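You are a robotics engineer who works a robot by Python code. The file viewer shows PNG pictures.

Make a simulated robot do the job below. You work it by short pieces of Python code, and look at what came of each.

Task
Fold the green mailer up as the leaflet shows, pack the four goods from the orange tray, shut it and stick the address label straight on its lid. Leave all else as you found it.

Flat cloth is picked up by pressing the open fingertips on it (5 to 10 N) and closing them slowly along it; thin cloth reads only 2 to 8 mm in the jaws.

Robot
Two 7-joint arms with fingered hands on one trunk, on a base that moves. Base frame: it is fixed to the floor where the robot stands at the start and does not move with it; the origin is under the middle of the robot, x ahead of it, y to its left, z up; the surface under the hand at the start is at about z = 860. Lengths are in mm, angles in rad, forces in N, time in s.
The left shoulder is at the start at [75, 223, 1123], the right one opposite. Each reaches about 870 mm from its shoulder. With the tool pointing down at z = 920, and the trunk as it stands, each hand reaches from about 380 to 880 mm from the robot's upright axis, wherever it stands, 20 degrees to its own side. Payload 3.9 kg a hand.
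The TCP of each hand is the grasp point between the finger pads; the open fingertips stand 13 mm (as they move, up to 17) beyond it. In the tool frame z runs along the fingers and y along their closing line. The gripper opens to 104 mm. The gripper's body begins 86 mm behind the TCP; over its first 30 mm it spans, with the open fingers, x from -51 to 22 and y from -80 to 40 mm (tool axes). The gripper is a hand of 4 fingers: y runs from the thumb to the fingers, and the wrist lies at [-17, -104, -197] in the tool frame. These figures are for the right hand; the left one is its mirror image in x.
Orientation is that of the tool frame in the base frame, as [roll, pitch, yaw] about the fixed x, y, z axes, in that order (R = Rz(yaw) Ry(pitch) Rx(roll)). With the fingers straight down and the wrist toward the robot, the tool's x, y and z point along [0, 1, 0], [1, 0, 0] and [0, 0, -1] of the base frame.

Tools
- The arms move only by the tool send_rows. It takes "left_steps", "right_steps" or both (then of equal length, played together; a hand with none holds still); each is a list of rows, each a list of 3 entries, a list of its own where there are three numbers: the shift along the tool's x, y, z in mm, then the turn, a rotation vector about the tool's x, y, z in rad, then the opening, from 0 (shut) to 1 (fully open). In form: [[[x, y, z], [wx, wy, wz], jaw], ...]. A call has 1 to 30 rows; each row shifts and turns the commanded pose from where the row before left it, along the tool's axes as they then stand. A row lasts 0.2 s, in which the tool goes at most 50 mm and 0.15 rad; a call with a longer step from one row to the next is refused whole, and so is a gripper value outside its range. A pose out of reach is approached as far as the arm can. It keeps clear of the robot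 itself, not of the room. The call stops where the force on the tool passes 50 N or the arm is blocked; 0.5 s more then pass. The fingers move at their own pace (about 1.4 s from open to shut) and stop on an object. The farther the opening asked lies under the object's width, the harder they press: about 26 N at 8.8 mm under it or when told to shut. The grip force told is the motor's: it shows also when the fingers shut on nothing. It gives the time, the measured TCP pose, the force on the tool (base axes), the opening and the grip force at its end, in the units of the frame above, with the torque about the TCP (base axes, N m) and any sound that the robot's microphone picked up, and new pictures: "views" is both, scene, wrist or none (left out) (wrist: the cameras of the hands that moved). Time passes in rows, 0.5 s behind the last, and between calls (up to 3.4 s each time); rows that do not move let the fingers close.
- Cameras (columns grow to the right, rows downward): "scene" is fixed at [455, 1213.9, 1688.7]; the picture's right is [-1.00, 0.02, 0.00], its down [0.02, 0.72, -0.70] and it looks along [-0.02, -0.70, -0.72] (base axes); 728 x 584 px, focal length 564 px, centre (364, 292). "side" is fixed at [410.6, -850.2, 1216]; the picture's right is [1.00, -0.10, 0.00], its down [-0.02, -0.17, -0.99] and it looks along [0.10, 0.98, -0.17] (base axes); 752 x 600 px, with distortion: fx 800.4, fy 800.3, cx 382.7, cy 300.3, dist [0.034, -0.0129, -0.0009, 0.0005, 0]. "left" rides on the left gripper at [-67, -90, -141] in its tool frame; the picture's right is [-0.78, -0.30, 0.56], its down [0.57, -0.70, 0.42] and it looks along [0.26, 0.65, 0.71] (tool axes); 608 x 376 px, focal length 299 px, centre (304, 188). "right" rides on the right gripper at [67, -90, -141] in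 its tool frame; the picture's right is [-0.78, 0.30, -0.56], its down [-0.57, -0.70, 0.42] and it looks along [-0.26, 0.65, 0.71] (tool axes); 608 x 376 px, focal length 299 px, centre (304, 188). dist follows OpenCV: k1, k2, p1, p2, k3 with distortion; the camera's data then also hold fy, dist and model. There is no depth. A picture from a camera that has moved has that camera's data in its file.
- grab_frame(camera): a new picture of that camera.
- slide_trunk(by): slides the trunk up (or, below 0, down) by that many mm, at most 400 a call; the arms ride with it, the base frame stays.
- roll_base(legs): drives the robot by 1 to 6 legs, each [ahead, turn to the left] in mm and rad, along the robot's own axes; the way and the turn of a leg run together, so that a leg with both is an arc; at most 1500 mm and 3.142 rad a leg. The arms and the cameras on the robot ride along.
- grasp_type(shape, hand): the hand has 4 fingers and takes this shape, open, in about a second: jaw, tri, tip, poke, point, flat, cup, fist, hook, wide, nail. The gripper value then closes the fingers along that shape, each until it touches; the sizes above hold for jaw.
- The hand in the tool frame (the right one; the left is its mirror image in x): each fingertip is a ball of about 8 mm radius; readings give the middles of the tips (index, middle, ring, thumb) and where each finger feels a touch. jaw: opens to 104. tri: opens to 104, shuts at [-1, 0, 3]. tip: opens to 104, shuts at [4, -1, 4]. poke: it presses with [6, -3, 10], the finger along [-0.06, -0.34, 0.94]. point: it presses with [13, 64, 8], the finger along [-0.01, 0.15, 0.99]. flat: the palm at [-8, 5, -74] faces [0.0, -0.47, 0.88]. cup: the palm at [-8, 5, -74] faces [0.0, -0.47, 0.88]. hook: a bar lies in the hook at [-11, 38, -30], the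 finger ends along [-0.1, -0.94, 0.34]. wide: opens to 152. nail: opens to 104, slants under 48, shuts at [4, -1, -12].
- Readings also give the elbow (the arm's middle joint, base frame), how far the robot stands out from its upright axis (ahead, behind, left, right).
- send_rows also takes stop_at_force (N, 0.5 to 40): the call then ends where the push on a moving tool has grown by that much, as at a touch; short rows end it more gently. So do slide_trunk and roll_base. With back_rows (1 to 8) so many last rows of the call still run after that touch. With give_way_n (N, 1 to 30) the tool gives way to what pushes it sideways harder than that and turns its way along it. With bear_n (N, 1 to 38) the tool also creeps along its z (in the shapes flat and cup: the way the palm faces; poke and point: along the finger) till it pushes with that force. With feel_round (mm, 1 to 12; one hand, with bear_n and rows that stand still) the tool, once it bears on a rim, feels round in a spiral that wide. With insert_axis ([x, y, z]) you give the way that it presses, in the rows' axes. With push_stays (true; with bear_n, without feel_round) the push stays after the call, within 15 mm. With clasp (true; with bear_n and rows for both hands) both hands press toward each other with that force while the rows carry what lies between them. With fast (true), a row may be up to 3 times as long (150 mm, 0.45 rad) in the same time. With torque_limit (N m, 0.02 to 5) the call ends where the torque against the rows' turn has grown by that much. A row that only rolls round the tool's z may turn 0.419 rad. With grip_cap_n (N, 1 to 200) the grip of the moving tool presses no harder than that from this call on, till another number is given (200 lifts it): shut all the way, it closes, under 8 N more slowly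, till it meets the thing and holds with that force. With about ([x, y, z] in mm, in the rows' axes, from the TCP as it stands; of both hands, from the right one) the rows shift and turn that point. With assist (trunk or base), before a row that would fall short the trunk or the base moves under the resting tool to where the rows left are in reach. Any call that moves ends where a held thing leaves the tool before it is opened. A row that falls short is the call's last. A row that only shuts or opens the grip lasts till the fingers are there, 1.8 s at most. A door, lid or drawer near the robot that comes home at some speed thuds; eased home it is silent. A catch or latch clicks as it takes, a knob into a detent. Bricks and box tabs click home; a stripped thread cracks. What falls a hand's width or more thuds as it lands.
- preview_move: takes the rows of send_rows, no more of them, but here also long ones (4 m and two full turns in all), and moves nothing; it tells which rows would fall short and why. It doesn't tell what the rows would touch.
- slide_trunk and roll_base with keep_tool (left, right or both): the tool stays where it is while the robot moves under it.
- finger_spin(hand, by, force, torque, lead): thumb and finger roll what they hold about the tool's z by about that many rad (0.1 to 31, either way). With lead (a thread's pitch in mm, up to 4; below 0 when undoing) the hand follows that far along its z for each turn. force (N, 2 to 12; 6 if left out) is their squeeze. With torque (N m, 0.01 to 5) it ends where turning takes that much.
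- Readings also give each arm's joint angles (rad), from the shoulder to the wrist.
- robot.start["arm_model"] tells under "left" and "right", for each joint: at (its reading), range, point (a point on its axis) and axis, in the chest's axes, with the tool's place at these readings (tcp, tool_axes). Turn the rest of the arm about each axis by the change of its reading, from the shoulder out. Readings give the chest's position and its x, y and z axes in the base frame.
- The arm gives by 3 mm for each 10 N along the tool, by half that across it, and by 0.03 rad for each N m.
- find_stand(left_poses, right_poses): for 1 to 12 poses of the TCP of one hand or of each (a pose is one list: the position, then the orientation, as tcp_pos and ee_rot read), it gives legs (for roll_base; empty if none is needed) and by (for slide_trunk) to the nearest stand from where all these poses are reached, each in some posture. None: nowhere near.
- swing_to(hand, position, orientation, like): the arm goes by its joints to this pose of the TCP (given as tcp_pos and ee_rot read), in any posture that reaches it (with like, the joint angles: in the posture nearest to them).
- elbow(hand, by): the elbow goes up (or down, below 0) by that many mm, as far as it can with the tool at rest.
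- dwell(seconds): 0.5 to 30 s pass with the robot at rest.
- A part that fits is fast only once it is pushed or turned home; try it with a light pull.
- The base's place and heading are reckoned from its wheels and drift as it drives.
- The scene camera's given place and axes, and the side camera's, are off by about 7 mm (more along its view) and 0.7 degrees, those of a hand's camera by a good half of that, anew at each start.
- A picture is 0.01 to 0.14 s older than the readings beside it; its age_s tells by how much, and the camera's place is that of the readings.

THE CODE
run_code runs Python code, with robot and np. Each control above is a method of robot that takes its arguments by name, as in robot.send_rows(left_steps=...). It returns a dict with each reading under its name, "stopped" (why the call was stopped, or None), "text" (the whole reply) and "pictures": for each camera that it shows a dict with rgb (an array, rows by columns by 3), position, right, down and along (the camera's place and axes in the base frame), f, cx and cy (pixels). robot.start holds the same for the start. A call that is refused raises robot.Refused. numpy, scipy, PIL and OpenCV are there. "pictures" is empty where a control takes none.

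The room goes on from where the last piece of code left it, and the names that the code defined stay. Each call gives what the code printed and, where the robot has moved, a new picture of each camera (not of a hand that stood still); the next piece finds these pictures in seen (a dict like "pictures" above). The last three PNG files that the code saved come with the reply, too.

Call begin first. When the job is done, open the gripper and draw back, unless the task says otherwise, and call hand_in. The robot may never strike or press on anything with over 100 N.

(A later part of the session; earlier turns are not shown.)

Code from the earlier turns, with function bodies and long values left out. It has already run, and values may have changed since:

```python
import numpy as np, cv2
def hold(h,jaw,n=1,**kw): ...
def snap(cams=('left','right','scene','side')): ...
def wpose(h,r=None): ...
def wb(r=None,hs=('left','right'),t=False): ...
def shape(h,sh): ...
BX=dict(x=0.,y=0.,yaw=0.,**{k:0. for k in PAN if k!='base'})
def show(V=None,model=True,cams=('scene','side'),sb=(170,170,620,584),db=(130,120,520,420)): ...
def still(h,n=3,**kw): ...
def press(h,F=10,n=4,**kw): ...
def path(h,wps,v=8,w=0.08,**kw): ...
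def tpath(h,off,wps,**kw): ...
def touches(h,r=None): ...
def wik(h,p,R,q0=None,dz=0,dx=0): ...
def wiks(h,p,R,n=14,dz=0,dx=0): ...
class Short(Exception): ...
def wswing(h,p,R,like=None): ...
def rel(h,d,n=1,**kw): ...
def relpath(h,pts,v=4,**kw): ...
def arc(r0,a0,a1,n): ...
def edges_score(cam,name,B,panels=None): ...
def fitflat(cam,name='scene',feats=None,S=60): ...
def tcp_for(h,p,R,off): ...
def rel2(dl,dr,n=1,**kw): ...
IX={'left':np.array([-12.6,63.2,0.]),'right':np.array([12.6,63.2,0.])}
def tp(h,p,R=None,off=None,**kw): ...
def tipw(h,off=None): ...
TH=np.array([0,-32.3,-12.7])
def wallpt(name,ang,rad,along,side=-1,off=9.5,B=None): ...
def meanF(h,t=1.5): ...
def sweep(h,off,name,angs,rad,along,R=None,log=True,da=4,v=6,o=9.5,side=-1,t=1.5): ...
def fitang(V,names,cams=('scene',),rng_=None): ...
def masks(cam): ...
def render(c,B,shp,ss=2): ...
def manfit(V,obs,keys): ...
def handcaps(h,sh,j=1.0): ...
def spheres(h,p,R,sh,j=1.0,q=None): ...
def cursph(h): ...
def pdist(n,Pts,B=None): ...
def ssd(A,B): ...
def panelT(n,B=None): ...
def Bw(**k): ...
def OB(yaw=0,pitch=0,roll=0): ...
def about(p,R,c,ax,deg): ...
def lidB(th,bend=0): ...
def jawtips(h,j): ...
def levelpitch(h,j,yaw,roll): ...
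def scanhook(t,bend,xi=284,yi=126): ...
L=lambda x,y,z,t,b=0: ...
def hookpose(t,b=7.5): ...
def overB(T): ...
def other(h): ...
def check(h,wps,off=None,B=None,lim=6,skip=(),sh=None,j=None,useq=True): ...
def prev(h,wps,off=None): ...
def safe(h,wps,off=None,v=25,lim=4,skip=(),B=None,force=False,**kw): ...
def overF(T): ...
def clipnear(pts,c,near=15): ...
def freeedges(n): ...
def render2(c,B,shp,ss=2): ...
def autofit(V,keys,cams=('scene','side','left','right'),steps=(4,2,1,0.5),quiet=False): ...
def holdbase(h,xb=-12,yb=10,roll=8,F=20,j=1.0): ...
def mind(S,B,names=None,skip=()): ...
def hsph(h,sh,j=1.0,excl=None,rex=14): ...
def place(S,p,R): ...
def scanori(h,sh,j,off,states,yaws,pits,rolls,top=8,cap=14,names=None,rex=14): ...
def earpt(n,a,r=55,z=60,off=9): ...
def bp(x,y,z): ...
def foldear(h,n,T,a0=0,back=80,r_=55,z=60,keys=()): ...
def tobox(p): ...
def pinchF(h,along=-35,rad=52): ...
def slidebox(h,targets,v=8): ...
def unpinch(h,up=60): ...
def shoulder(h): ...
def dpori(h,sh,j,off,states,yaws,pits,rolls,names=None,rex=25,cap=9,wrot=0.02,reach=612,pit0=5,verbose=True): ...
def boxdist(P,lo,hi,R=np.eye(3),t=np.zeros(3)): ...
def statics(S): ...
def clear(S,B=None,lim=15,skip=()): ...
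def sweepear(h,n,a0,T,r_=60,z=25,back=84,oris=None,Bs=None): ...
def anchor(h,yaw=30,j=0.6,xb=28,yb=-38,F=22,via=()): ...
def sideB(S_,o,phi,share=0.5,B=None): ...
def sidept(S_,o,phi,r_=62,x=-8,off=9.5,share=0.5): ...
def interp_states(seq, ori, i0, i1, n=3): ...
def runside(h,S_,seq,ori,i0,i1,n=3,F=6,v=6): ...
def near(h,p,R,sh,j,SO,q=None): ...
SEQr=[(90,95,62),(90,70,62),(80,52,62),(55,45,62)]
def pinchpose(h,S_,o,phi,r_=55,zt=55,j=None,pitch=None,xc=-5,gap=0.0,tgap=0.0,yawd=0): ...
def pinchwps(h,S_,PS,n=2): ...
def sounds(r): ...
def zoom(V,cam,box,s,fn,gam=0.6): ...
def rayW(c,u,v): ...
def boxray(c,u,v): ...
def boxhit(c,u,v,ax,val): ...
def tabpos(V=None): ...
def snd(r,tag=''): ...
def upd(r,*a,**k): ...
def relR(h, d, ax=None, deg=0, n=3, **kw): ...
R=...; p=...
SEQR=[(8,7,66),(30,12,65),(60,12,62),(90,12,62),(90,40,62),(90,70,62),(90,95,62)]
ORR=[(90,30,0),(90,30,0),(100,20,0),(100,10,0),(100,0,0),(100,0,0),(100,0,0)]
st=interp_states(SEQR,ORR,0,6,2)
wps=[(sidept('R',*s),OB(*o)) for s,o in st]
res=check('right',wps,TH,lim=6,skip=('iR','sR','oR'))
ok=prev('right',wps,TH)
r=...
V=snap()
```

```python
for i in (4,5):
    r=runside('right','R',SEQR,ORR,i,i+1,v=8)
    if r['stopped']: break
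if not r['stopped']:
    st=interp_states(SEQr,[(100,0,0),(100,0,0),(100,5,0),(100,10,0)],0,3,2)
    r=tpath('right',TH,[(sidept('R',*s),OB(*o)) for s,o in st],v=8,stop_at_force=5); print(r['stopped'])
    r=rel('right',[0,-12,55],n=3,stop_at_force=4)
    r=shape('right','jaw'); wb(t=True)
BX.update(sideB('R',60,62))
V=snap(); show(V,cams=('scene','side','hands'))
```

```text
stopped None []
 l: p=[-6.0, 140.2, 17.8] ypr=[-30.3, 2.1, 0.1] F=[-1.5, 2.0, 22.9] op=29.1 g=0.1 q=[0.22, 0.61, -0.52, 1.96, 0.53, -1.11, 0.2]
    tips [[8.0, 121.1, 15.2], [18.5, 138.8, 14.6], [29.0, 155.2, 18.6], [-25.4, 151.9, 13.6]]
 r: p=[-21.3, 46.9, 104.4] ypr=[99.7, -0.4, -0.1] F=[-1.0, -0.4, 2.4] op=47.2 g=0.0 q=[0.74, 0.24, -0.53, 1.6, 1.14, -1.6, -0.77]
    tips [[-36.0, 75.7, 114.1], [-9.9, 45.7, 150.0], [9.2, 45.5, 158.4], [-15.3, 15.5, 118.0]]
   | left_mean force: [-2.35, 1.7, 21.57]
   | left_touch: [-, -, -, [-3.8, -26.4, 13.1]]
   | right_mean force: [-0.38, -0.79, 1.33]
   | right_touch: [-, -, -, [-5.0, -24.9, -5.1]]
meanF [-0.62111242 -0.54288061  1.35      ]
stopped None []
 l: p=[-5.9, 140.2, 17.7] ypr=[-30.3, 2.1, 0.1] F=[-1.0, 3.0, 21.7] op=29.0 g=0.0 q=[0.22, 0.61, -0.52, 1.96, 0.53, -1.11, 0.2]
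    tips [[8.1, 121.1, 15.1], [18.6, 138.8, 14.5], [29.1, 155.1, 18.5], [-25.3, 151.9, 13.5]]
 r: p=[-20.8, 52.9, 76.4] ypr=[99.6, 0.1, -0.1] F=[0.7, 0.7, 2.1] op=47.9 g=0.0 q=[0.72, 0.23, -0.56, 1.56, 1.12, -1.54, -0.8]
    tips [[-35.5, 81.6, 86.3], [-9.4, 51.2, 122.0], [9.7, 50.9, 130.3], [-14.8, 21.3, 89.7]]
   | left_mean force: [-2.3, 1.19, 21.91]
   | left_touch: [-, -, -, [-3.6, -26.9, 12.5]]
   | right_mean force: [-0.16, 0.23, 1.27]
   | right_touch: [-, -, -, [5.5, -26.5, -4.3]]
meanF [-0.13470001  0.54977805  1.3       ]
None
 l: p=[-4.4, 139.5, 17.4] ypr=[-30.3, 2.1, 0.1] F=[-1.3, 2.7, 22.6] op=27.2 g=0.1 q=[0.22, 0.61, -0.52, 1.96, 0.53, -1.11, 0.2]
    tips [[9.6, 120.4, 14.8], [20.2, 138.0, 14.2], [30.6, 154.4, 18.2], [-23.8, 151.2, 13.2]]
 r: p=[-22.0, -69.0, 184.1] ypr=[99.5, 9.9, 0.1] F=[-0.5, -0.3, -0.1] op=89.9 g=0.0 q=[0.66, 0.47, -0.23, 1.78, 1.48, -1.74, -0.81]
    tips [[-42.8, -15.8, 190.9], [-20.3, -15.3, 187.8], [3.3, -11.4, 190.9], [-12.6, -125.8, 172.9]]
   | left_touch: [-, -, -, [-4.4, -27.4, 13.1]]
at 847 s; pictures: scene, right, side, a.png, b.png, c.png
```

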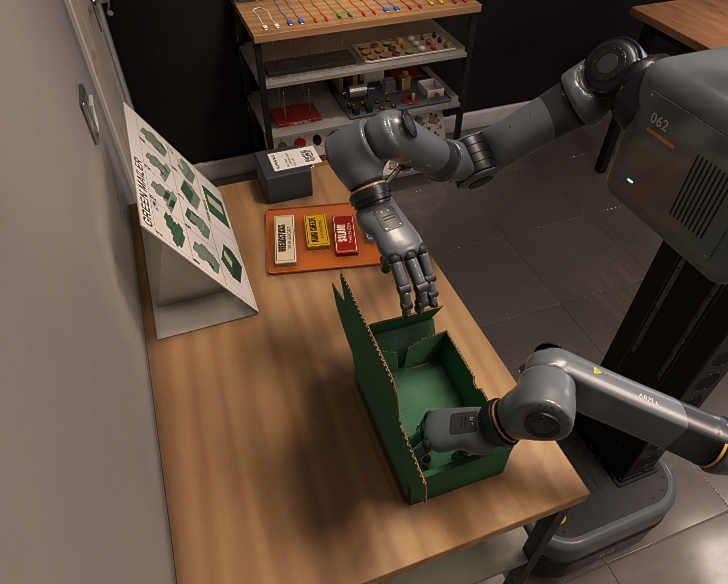

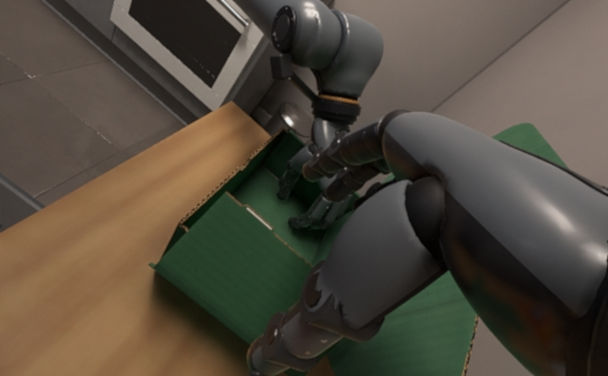

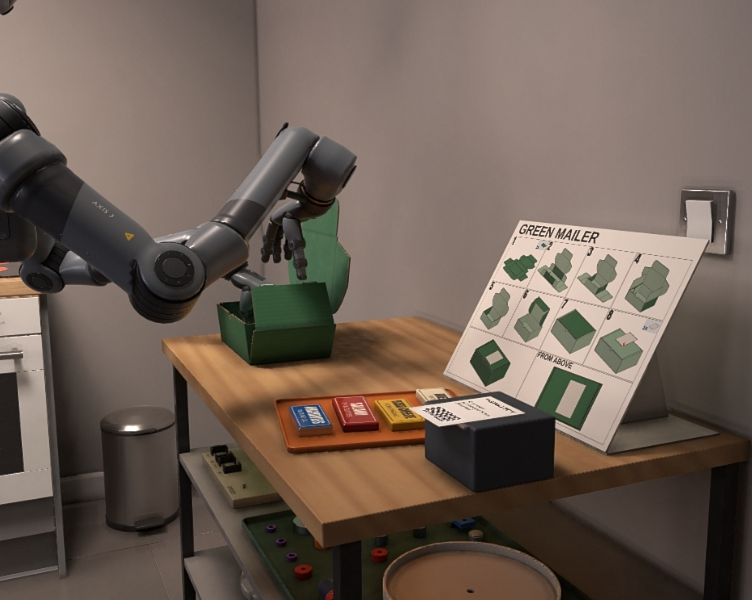

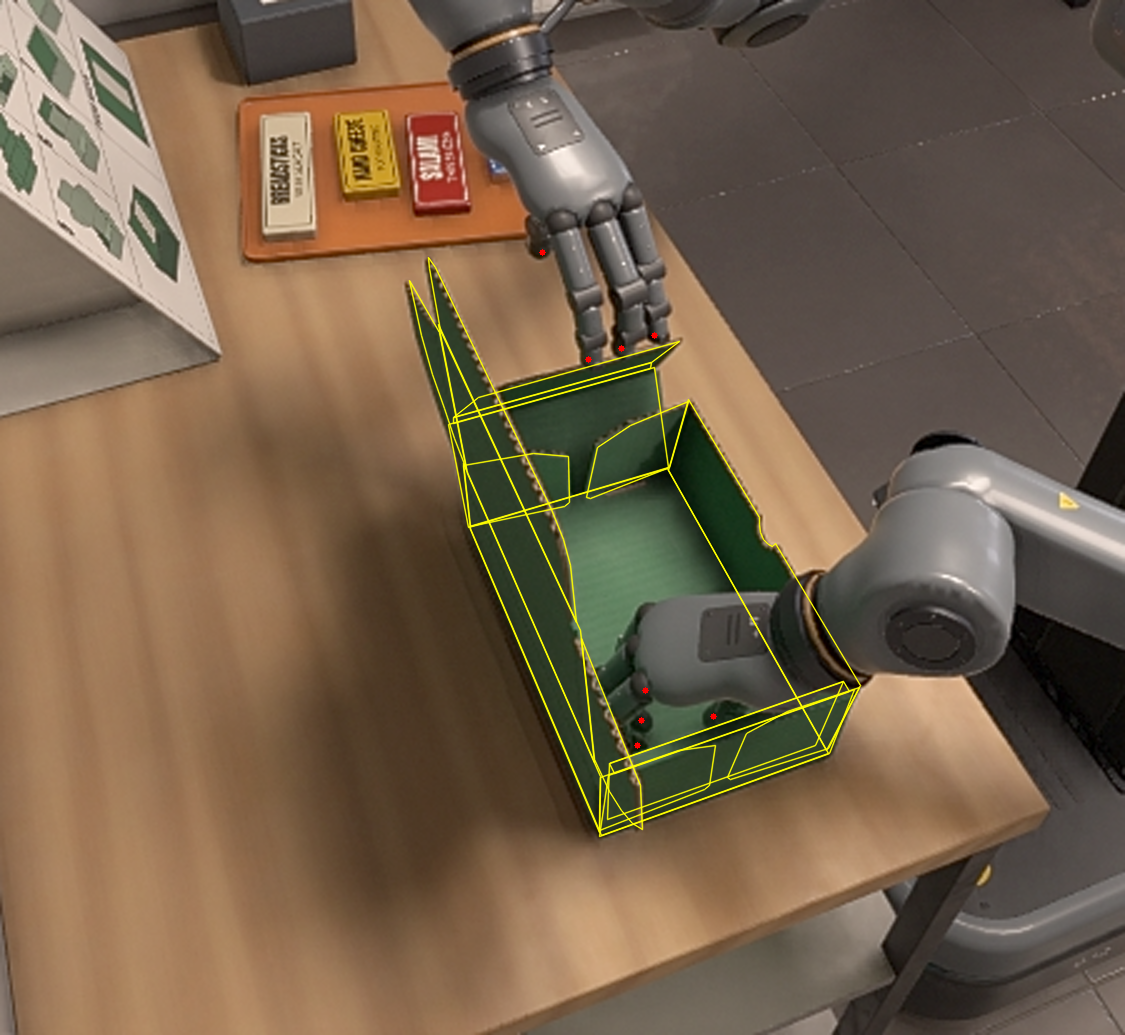

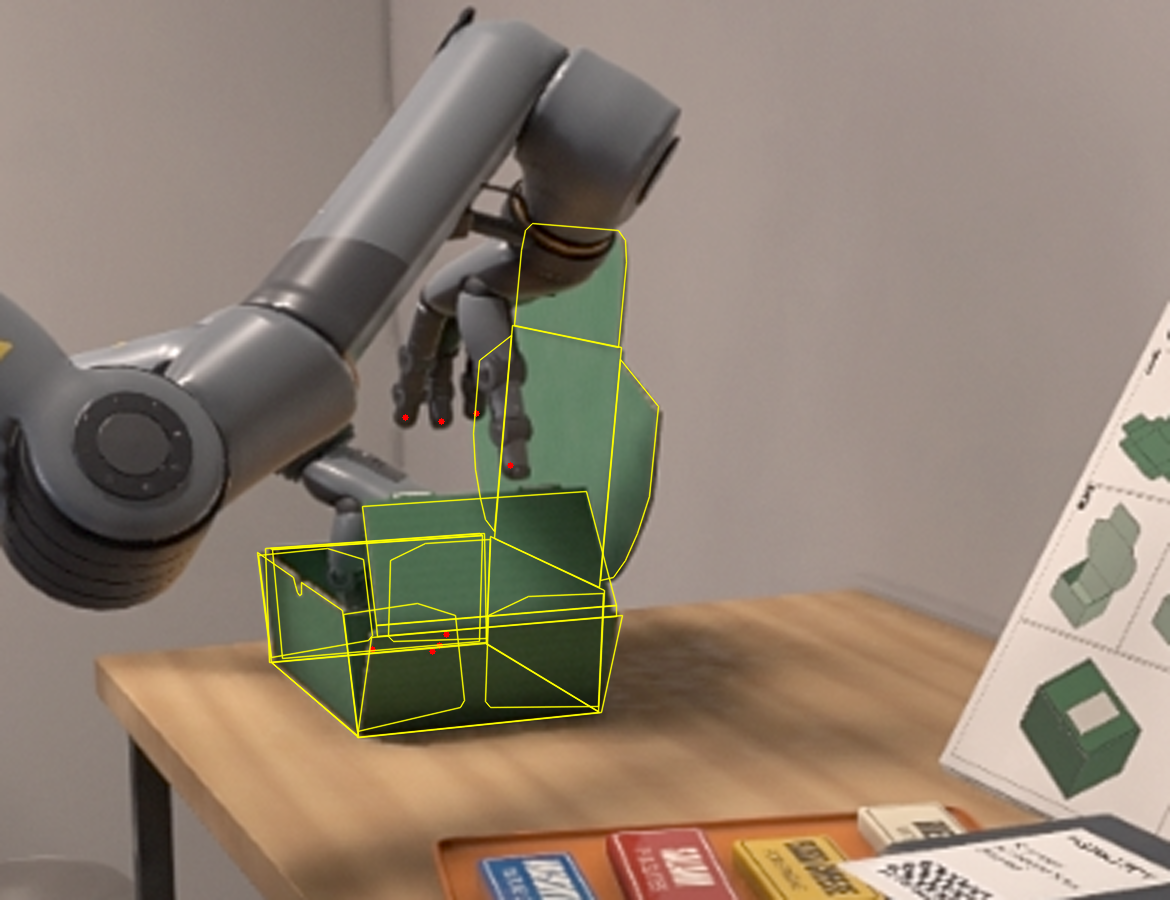

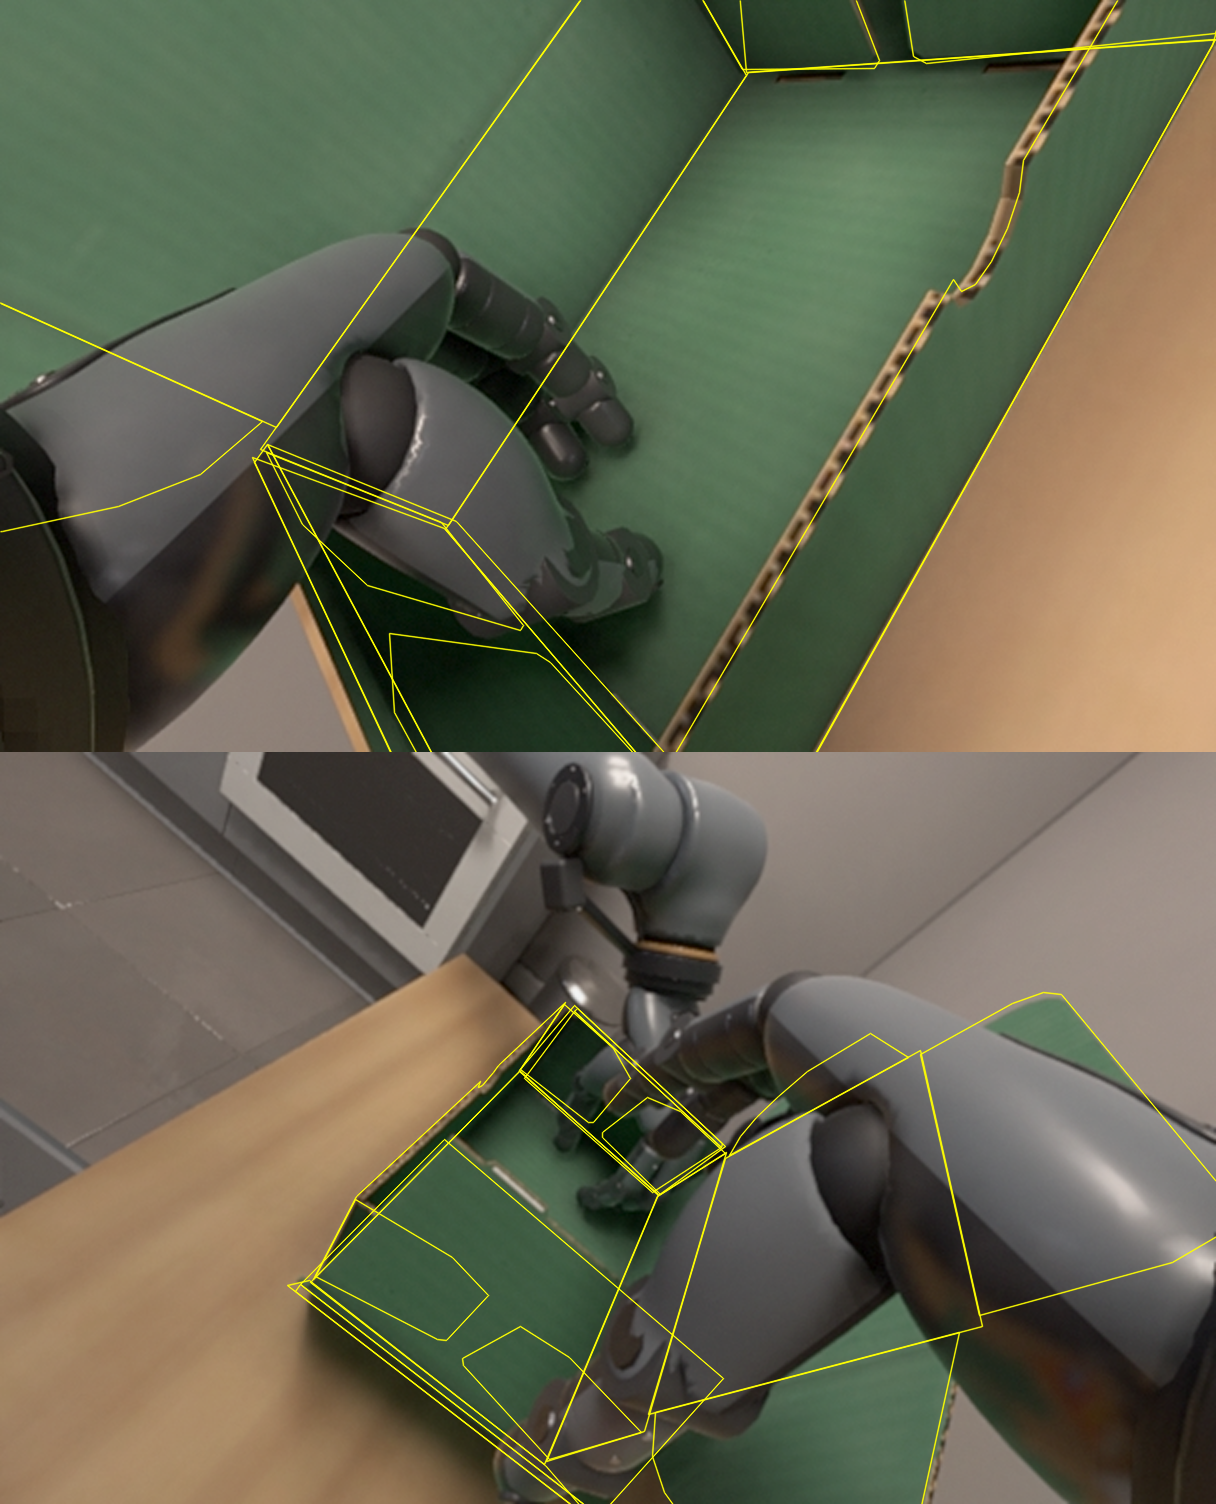

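```python
PSR=[dict(o=60,phi=62,j=0.75,pitch=25,gap=20),dict(o=60,phi=62,j=0.75,pitch=25),dict(o=75,phi=66,j=0.75,pitch=25),dict(o=90,phi=72,j=0.75,pitch=25),
    dict(o=90,phi=90,zt=60,tgap=1.5),dict(o=90,phi=105,zt=55,tgap=1,r_=57),dict(o=90,phi=120,zt=46,tgap=1,r_=59),dict(o=90,phi=135,zt=37,tgap=1,r_=61),dict(o=90,phi=148,zt=30,tgap=1,r_=62),dict(o=90,phi=159,zt=25,tgap=1,r_=62)]
SOl=cursph('left')
for ps in PSR:
    p,R,j,pit,B=pinchpose('right','R',**ps)
    print(ps,np.round(tobox(p)),round(j,2),round(pit,1),{k:v[0] for k,v in clear(spheres('right',p,R,'jaw',j),B,lim=5).items()},near('right',p,R,'jaw',j,SOl)[0])
p,R,j,pit,B=pinchpose('right','R',**PSR[0])
r=safe('right',[(p+np.array([0,0,45.]),R,j),(p,R,j)],v=15)
r=path('right',pinchwps('right','R',PSR[:4]),v=20,w=0.14,stop_at_force=7); print(r['stopped'])
if not r['stopped']:
    r=path('right',pinchwps('right','R',PSR[3:7]),v=20,w=0.14,stop_at_force=9); print(r['stopped'])
still('right',3); wb(t=True)
BX.update(sideB('R',90,120))
V=snap(); show(V,cams=('hands',))
```

```text
{'o': 60, 'phi': 62, 'j': 0.75, 'pitch': 25, 'gap': 20} [  -5. -198.  123.] 0.75 25 {} 183.0
{'o': 60, 'phi': 62, 'j': 0.75, 'pitch': 25} [  -5. -182.  112.] 0.75 25 {'iR': 0} 164.6
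{'o': 75, 'phi': 66, 'j': 0.75, 'pitch': 25} [  -5. -145.  110.] 0.75 25 {'iR': 0} 127.9
{'o': 90, 'phi': 72, 'j': 0.75, 'pitch': 25} [  -5. -110.   96.] 0.75 25 {'iR': 1} 91.2
{'o': 90, 'phi': 90, 'zt': 60, 'tgap': 1.5} [ -5. -96.  81.] 0.6 27.0 {'oR': 1, 'iR': 0} 83.2
{'o': 90, 'phi': 105, 'zt': 55, 'tgap': 1, 'r_': 57} [ -5. -94.  71.] 0.59 19.0 {'oR': 1, 'sR': 4, 'iR': 0} 76.9
{'o': 90, 'phi': 120, 'zt': 46, 'tgap': 1, 'r_': 59} [ -5. -94.  58.] 0.56 13.8 {'oR': 1, 'iR': 0} 74.3
{'o': 90, 'phi': 135, 'zt': 37, 'tgap': 1, 'r_': 61} [ -5. -97.  46.] 0.49 9.1 {'oR': 0, 'sR': 4, 'iR': 0} 75.6
{'o': 90, 'phi': 148, 'zt': 30, 'tgap': 1, 'r_': 62} [  -5. -101.   36.] 0.4 5.5 {'oR': 0, 'sR': 4, 'iR': 0} 77.9
{'o': 90, 'phi': 159, 'zt': 25, 'tgap': 1, 'r_': 62} [  -5. -106.   30.] 0.31 3.4 {'oR': 1, 'iR': 0} 82.7
check right: other arm 143, ik 0.001, margin 0.29, q_end [0.41, 0.45, -0.03, 1.72, 1.55, -1.6, -1.01] {}
None
None
 l: p=[-5.5, 140.2, 17.6] ypr=[-30.3, 2.1, 0.1] F=[-1.9, 2.3, 21.3] op=30.0 g=0.1 q=[0.22, 0.61, -0.52, 1.96, 0.53, -1.11, 0.2]
    tips [[8.5, 121.0, 15.0], [19.0, 138.7, 14.4], [29.5, 155.1, 18.4], [-25.6, 151.2, 14.9]]
 r: p=[-10.8, -18.4, 60.6] ypr=[89.6, 13.9, 0.1] F=[-0.7, 0.1, 3.6] op=58.3 g=0.1 q=[0.48, 0.34, -0.35, 1.67, 1.24, -1.43, -0.9]
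    tips [[-20.6, 18.9, 66.0], [0.6, 18.1, 65.7], [22.7, 17.5, 68.9], [-11.7, -54.3, 48.3]]
   | left_mean force: [-1.43, 1.8, 21.63]
   | left_touch: [-, -, -, [-4.6, -26.6, 13.7]]
   | right_mean force: [-0.19, -0.32, 3.22]
   | right_touch: [-, [-11.0, 36.3, 13.1], -, -]
at 857 s; pictures: scene, right, left, side, c.png
```

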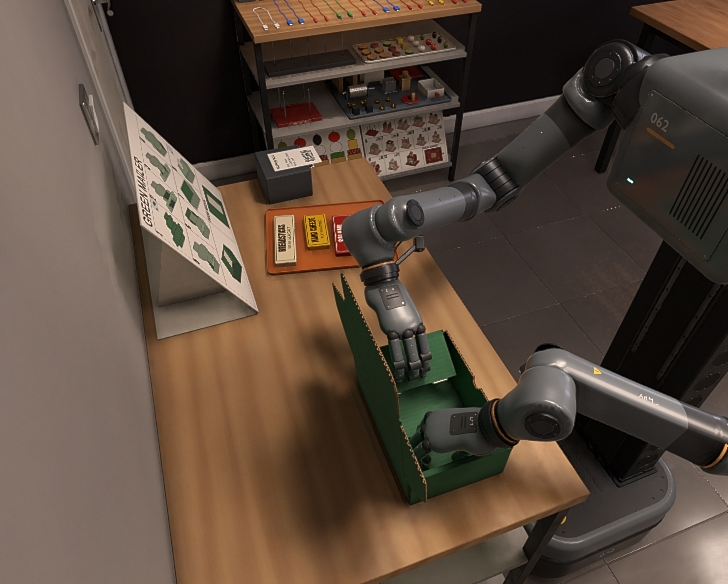

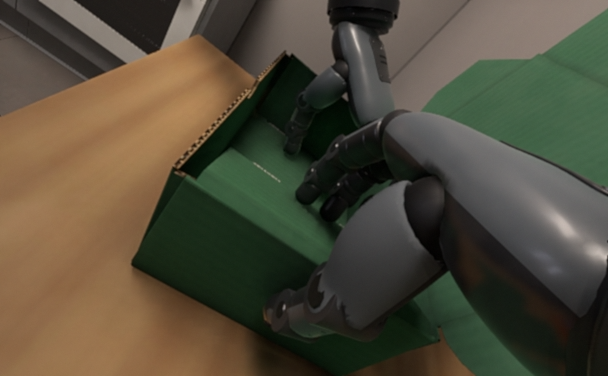

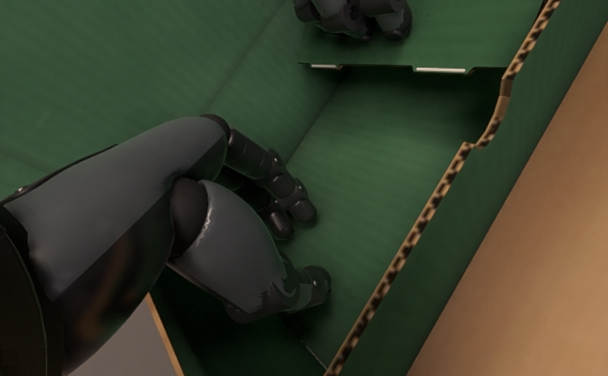

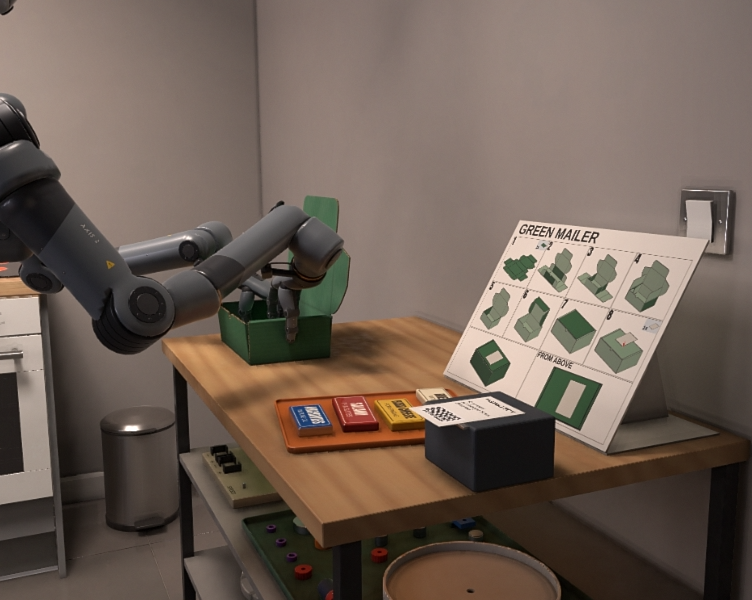

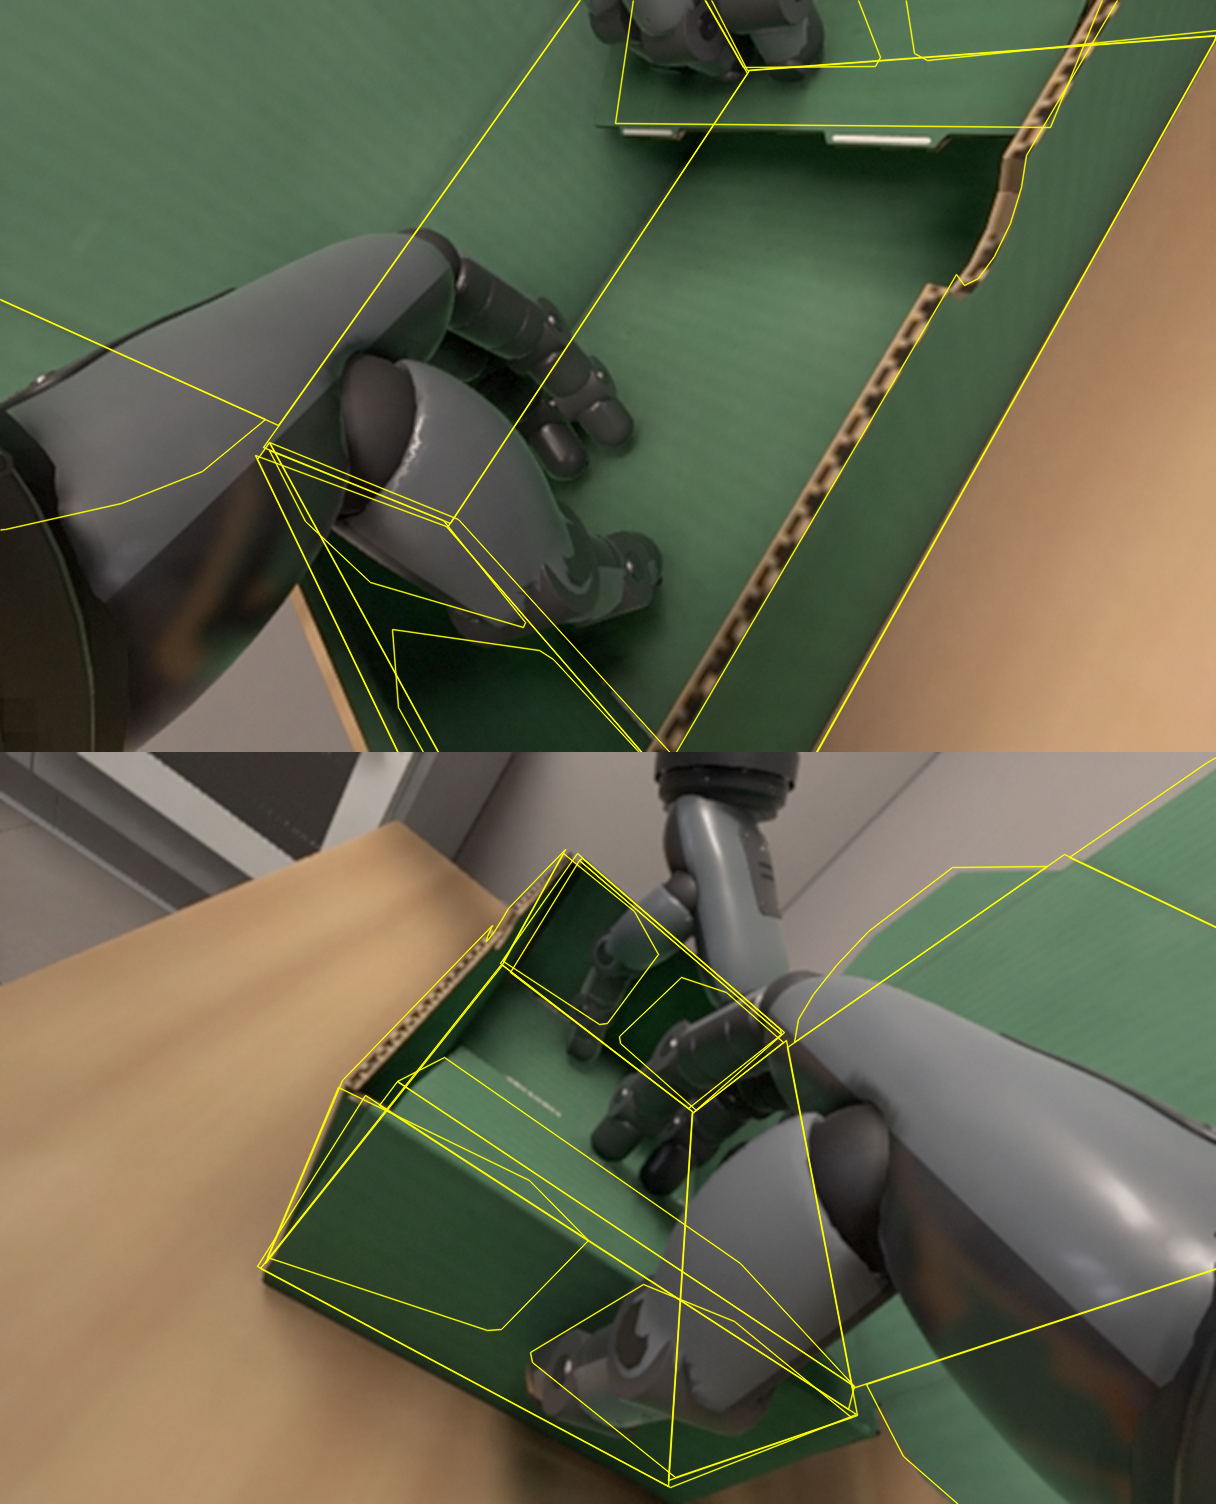

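```python
r=path('right',pinchwps('right','R',PSR[6:]),v=20,w=0.14,stop_at_force=10); print(r['stopped'])
still('right',3); wb(t=True)
BX.update(sideB('R',90,159))
V=snap(); show(V,cams=('hands',))
```

```text
None
 l: p=[-5.0, 141.0, 16.1] ypr=[-30.1, 2.1, 0.1] F=[-0.9, 1.1, 21.7] op=29.7 g=0.0 q=[0.22, 0.61, -0.52, 1.96, 0.53, -1.11, 0.2]
    tips [[9.0, 121.9, 13.5], [19.5, 139.6, 12.9], [29.9, 156.0, 16.9], [-25.1, 152.3, 12.4]]
 r: p=[-15.5, -31.7, 29.1] ypr=[89.6, 3.5, -0.1] F=[-0.5, 0.8, 1.5] op=28.2 g=0.6 q=[0.5, 0.36, -0.46, 1.65, 1.12, -1.44, -0.85]
    tips [[-24.8, -7.8, 26.5], [-3.9, -8.7, 26.6], [14.6, -9.3, 30.4], [-15.6, -54.4, 25.4]]
   | left_mean force: [-1.72, 1.14, 21.65]
   | left_touch: [-, -, -, [-4.1, -26.6, 12.7]]
   | right_mean force: [-0.37, -0.47, 1.18]
   | right_touch: [[9.1, 16.1, 6.3], [-11.3, 15.7, 6.1], -, [-0.1, -14.7, 2.7]]
at 860 s; pictures: scene, right, side, c.png
```

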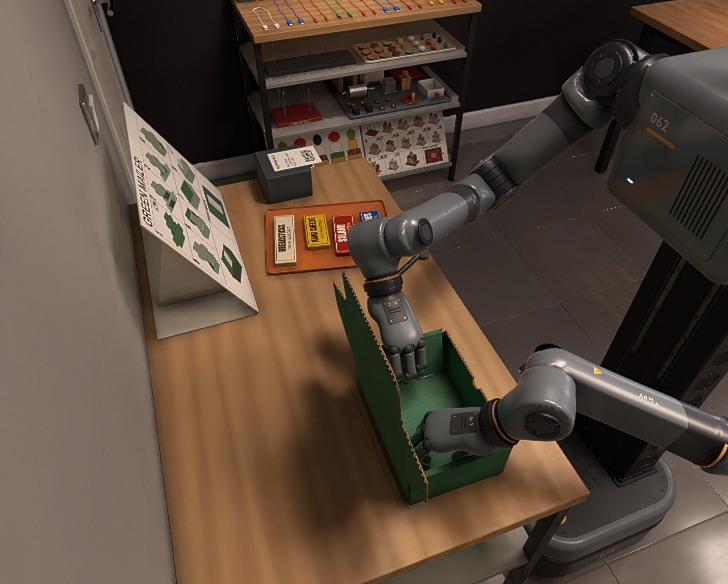

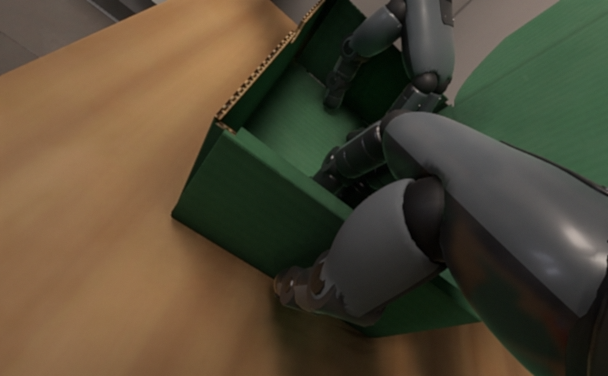

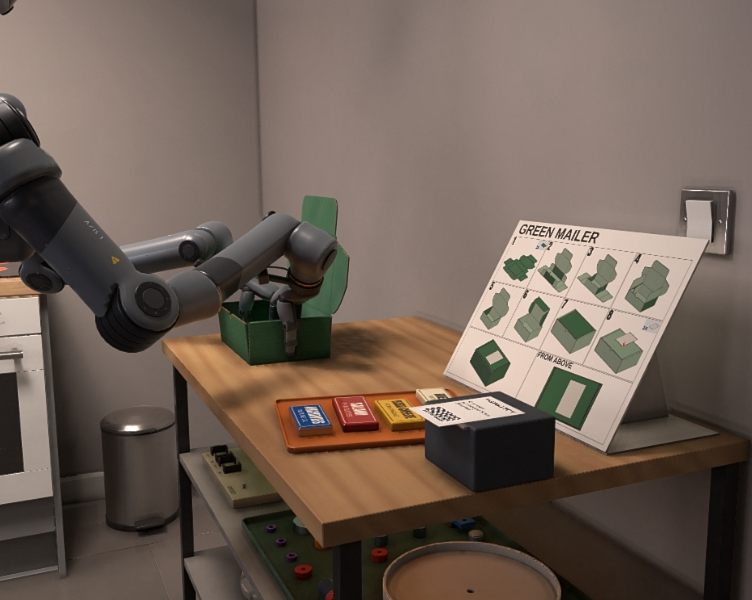

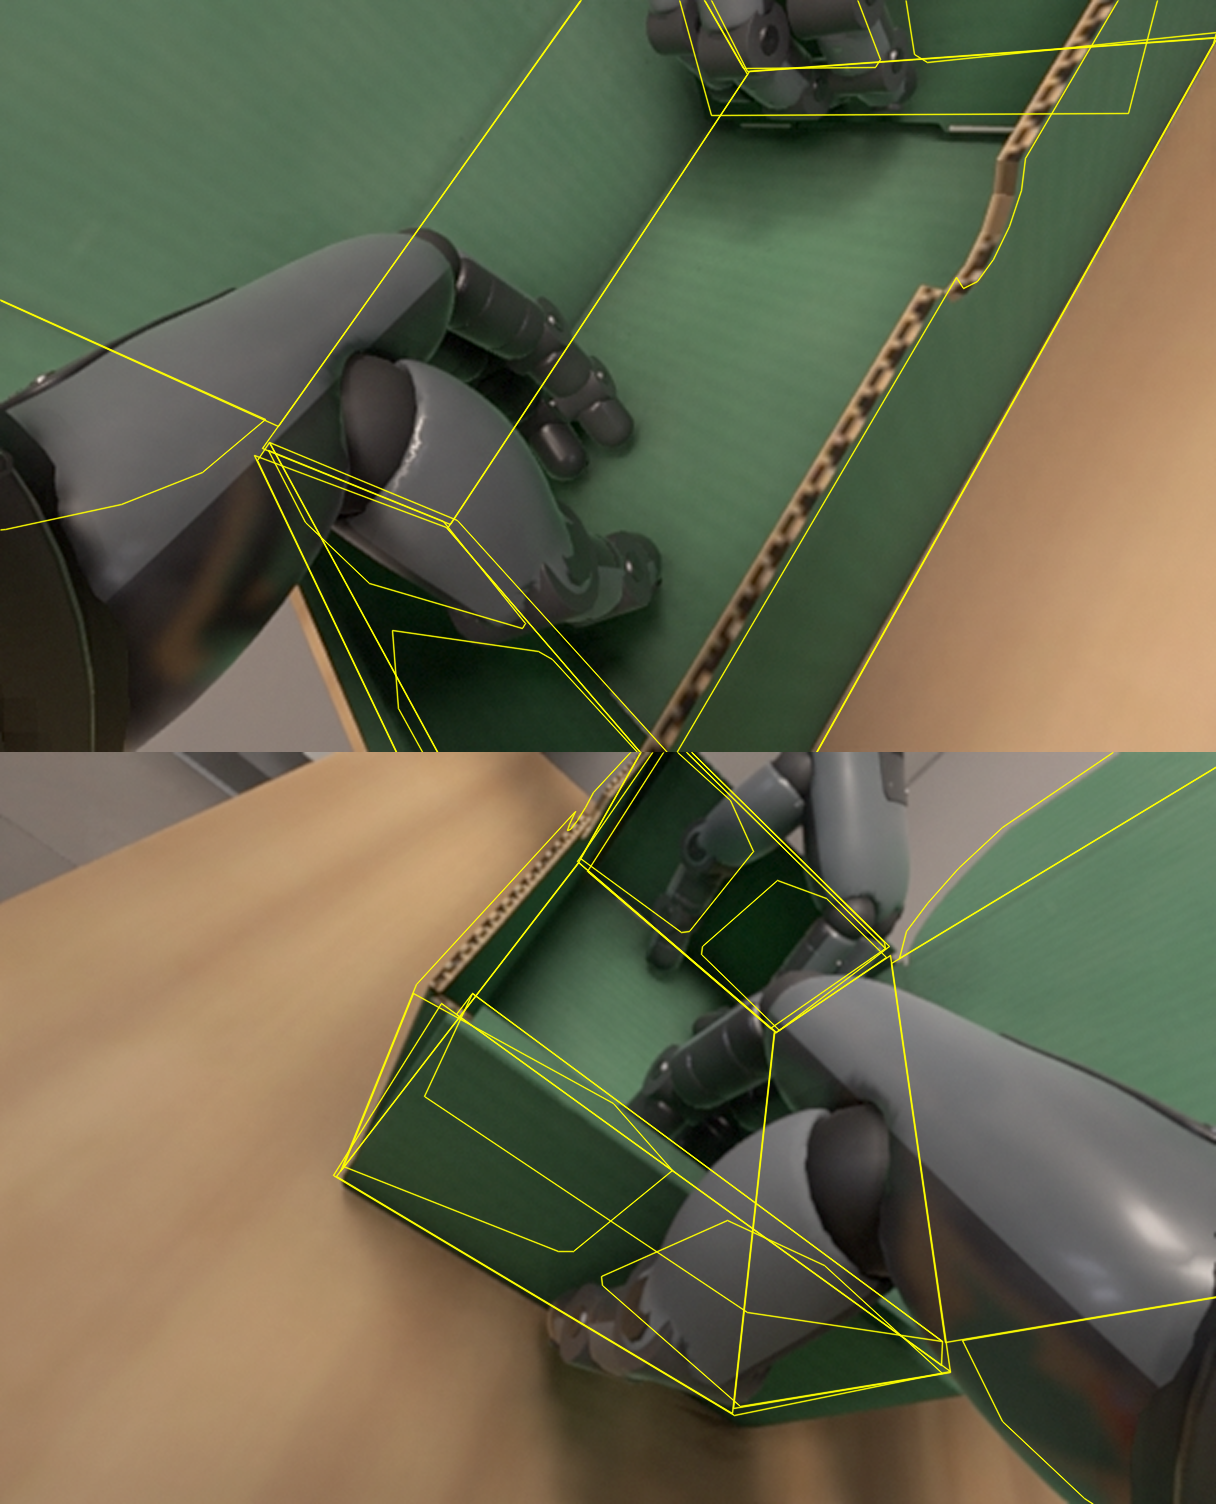

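```python
xb=-3
r=path('right',[(bp(xb,-106.5,25),OB(90,0,0),0.31),(bp(xb,-107,20),OB(90,-3,0),0.31)],v=4,stop_at_force=7); print(r['stopped'])
wb(hs=('right',),t=True)
w_=[(bp(xb,-108.3,20),OB(90,-3,0),0.27),(bp(xb,-109.5,20),OB(90,-3,0),0.235),(bp(xb,-111,20),OB(90,-2,0),0.19),(bp(xb,-112,20),OB(90,-1,0),0.12)]
for k,pit in enumerate((1,3.5,6,8.5,11,13.5,16)):
    w_.append((bp(xb,-112.5-0.5*k,20+0.2*k),OB(90,pit,0),0.0))
r=path('right',w_,v=20,w=0.14,stop_at_force=15); print(r['stopped'])
r=still('right',3); wb(t=True)
V=snap(); zoom(V,'left',(320,0,580,90),5,'b.png',0.5)
```

```text
stopped in row 3 (right hand): the held thing left the tool; the commanded pose is now the measured one
STOPPED: stopped in row 3 (right hand): the held thing left the tool; the commanded pose is now the measured one
 r: p=[-11.9, -32.6, 26.6] ypr=[89.4, 1.8, -0.0] F=[0.4, 1.5, -0.7] op=34.9 g=0.0 q=[0.52, 0.36, -0.47, 1.64, 1.1, -1.45, -0.84]
    tips [[-20.7, -7.7, 25.3], [-0.7, -7.6, 23.3], [20.4, -9.0, 27.6], [-11.9, -56.8, 23.9]]
   | left_touch: [-, -, -, [-3.9, -26.5, 12.7]]
   | right_touch: [[9.3, 18.7, 5.2], [-10.4, 18.0, 6.5], -, -]
   | stopped in row 3 (right hand): the held thing left the tool; the commanded pose is now the measured one
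None
 l: p=[-4.7, 139.7, 16.5] ypr=[-30.3, 2.1, 0.2] F=[-0.5, 2.5, 21.8] op=27.9 g=0.1 q=[0.22, 0.61, -0.52, 1.96, 0.53, -1.11, 0.2]
    tips [[9.3, 120.6, 13.9], [19.8, 138.3, 13.3], [30.3, 154.6, 17.3], [-24.8, 151.1, 12.8]]
 r: p=[-12.6, -43.2, 20.4] ypr=[89.7, 15.1, 0.3] F=[0.5, -2.2, -0.7] op=14.3 g=25.8 q=[0.43, 0.36, -0.34, 1.6, 1.29, -1.4, -1.03]
    tips [[-20.4, -31.2, 21.0], [-1.2, -30.0, 20.8], [19.2, -30.3, 22.5], [-12.9, -50.2, 18.6]]
   | left_mean force: [-1.75, 2.13, 22.73]
   | left_touch: [-, -, -, [-3.9, -27.5, 13.5]]
   | right_mean force: [0.77, -2.73, 0.19]
   | right_touch: [[8.3, 6.8, 1.7], [-10.7, 7.2, 0.7], [-31.3, 7.7, -2.2], [0.4, -1.5, 1.3]]
at 865 s; pictures: scene, right, side, b.png
```

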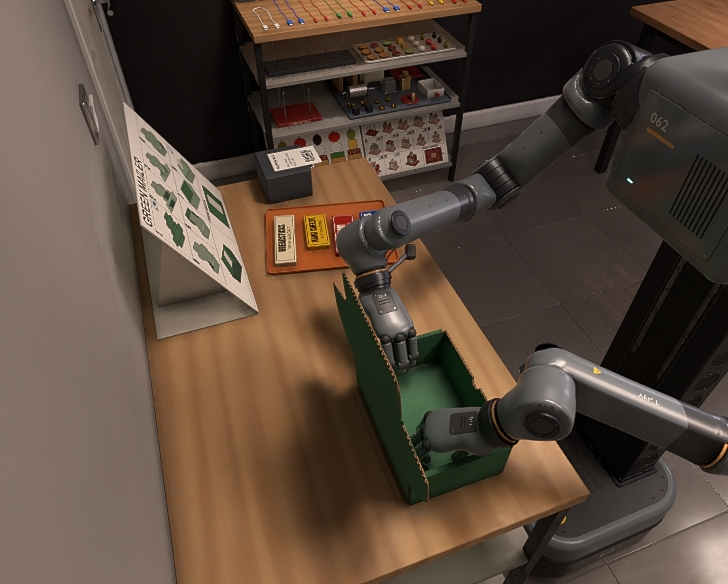

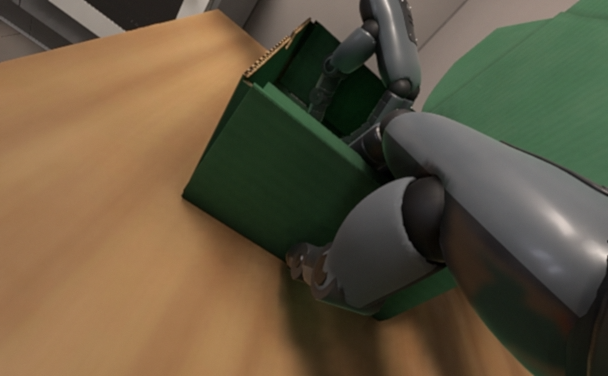

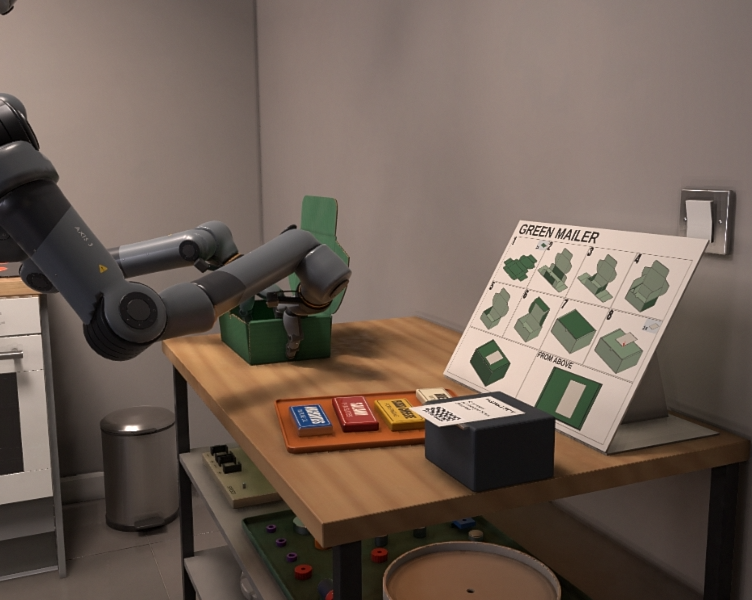

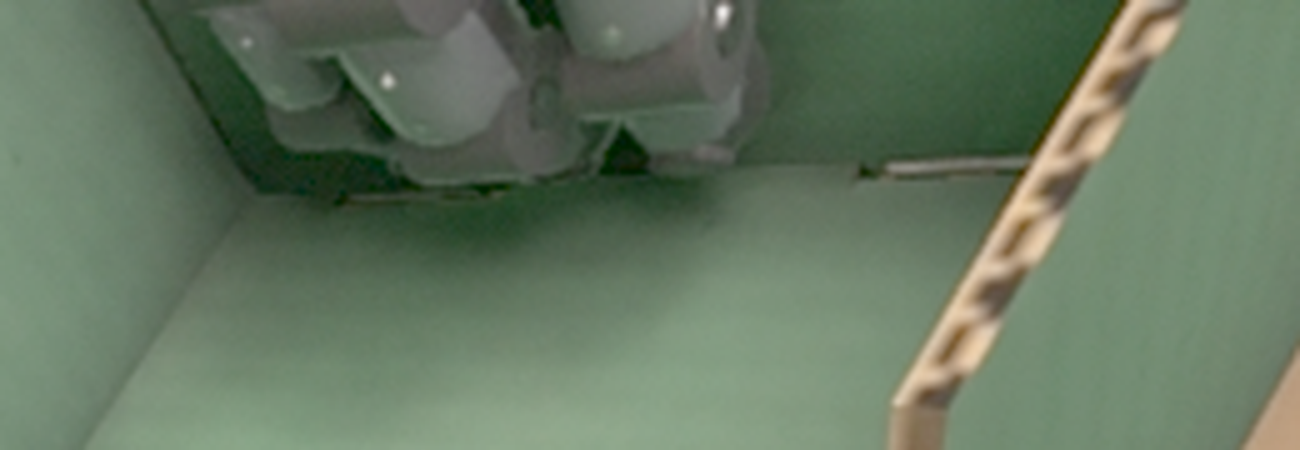

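```python
w_=[(bp(xb,-116.3,20-0.2*k),OB(90,pit,0),0.0) for k,pit in enumerate((13,10,7,4))]
r=path('right',w_,v=20,w=0.14,stop_at_force=15); print(r['stopped'])
r=hold('right',0.0,n=4,grip_cap_n=4); wb(hs=('right',))
BX.update(sideB('R',90,180)); BX['eFR']=90; BX['eBR']=90; BX['F']=86
p,R=wpose('left')
r=safe('left',[(p+np.array([0,0,14.]),R)],v=4,force=True)
r=safe('left',[(p+np.array([-10,0,115.]),R),(p+np.array([-70,-20,135.]),R)],v=15,lim=3)
r=shape('left','point'); wb(t=True)
Rp=OB(-30,-4,0)
wps=[(bp(-70,-50,150),Rp),(bp(-55,-110,125),Rp),(bp(-53,-111,98),Rp)]
r=safe('left',wps,IX['left'],v=15,lim=4)
wb(t=True); print(np.round(tobox(tipw('left',IX['left'])),1), np.round(tobox(wpose('right')[0]),1))
V=snap(); zoom(V,'right',(178,40,378,220),5,'a.png')
```

```text
None
 r: p=[-9.7, -41.3, 20.4] ypr=[89.7, 5.0, -0.3] F=[-0.9, -1.5, 1.6] op=13.7 g=4.1 q=[0.49, 0.38, -0.44, 1.63, 1.15, -1.42, -0.9]
   | left_mean force: [-1.35, 2.52, 21.14]
   | left_touch: [-, -, -, [-5.0, -27.5, 13.1]]
   | right_mean force: [-1.3, -3.56, 2.29]
   | right_touch: [[7.9, 6.3, 2.0], -, -, [0.6, -4.0, 2.9]]
check left: other arm 101, ik 0.000, margin 0.53, q_end [0.23, 0.62, -0.51, 1.99, 0.54, -1.15, 0.21] {}
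check left: other arm 99, ik 0.001, margin 0.12, q_end [0.24, 0.68, -0.42, 2.4, 0.6, -1.49, 0.39] {}
 l: p=[-75.5, 120.2, 151.6] ypr=[-30.3, 2.1, 0.3] F=[0.1, -0.1, 0.4] op=0.1 g=0.1 q=[0.25, 0.69, -0.42, 2.4, 0.6, -1.49, 0.39]
    tips [[-27.0, 77.6, 155.1], [-78.7, 134.8, 203.0], [-70.9, 151.5, 206.7], [-58.7, 87.6, 178.8]]
 r: p=[-7.6, -39.4, 18.8] ypr=[89.7, 5.1, -0.2] F=[0.2, 0.8, 1.4] op=10.3 g=3.4 q=[0.49, 0.37, -0.44, 1.63, 1.15, -1.42, -0.9]
    tips [[-15.7, -27.1, 16.4], [2.5, -27.5, 16.3], [23.6, -25.0, 20.3], [-7.3, -50.4, 15.8]]
   | right_touch: [[7.5, 5.5, 3.1], [-11.0, 5.7, 2.9], -, [0.3, -3.5, 2.6]]
check left: other arm 24, ik 0.001, margin 0.04, q_end [0.42, 0.51, -0.84, 2.27, 0.37, -1.58, 0.65] {}
 l: p=[-108.4, 7.3, 100.8] ypr=[-30.2, -4.0, -0.1] F=[0.6, -0.2, 0.3] op=0.1 g=0.1 q=[0.42, 0.51, -0.83, 2.27, 0.37, -1.57, 0.65]
    tips [[-60.2, -36.0, 95.5], [-105.0, 18.4, 156.6], [-98.3, 35.9, 162.8], [-89.9, -24.7, 124.5]]
 r: p=[-7.5, -39.6, 18.7] ypr=[89.7, 5.1, -0.2] F=[-0.3, 0.7, 0.7] op=10.0 g=3.7 q=[0.49, 0.37, -0.44, 1.63, 1.15, -1.42, -0.9]
    tips [[-15.6, -27.3, 16.3], [2.6, -27.7, 16.2], [23.7, -25.3, 20.2], [-7.1, -50.6, 15.7]]
   | right_touch: [[7.5, 5.9, 2.9], [-11.3, 5.5, 2.8], -, [-0.5, -4.4, 3.3]]
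[ -52.1 -109.5   96.4] [   0.6 -113.6   18.7]
at 876 s; pictures: scene, right, left, side, a.png
```

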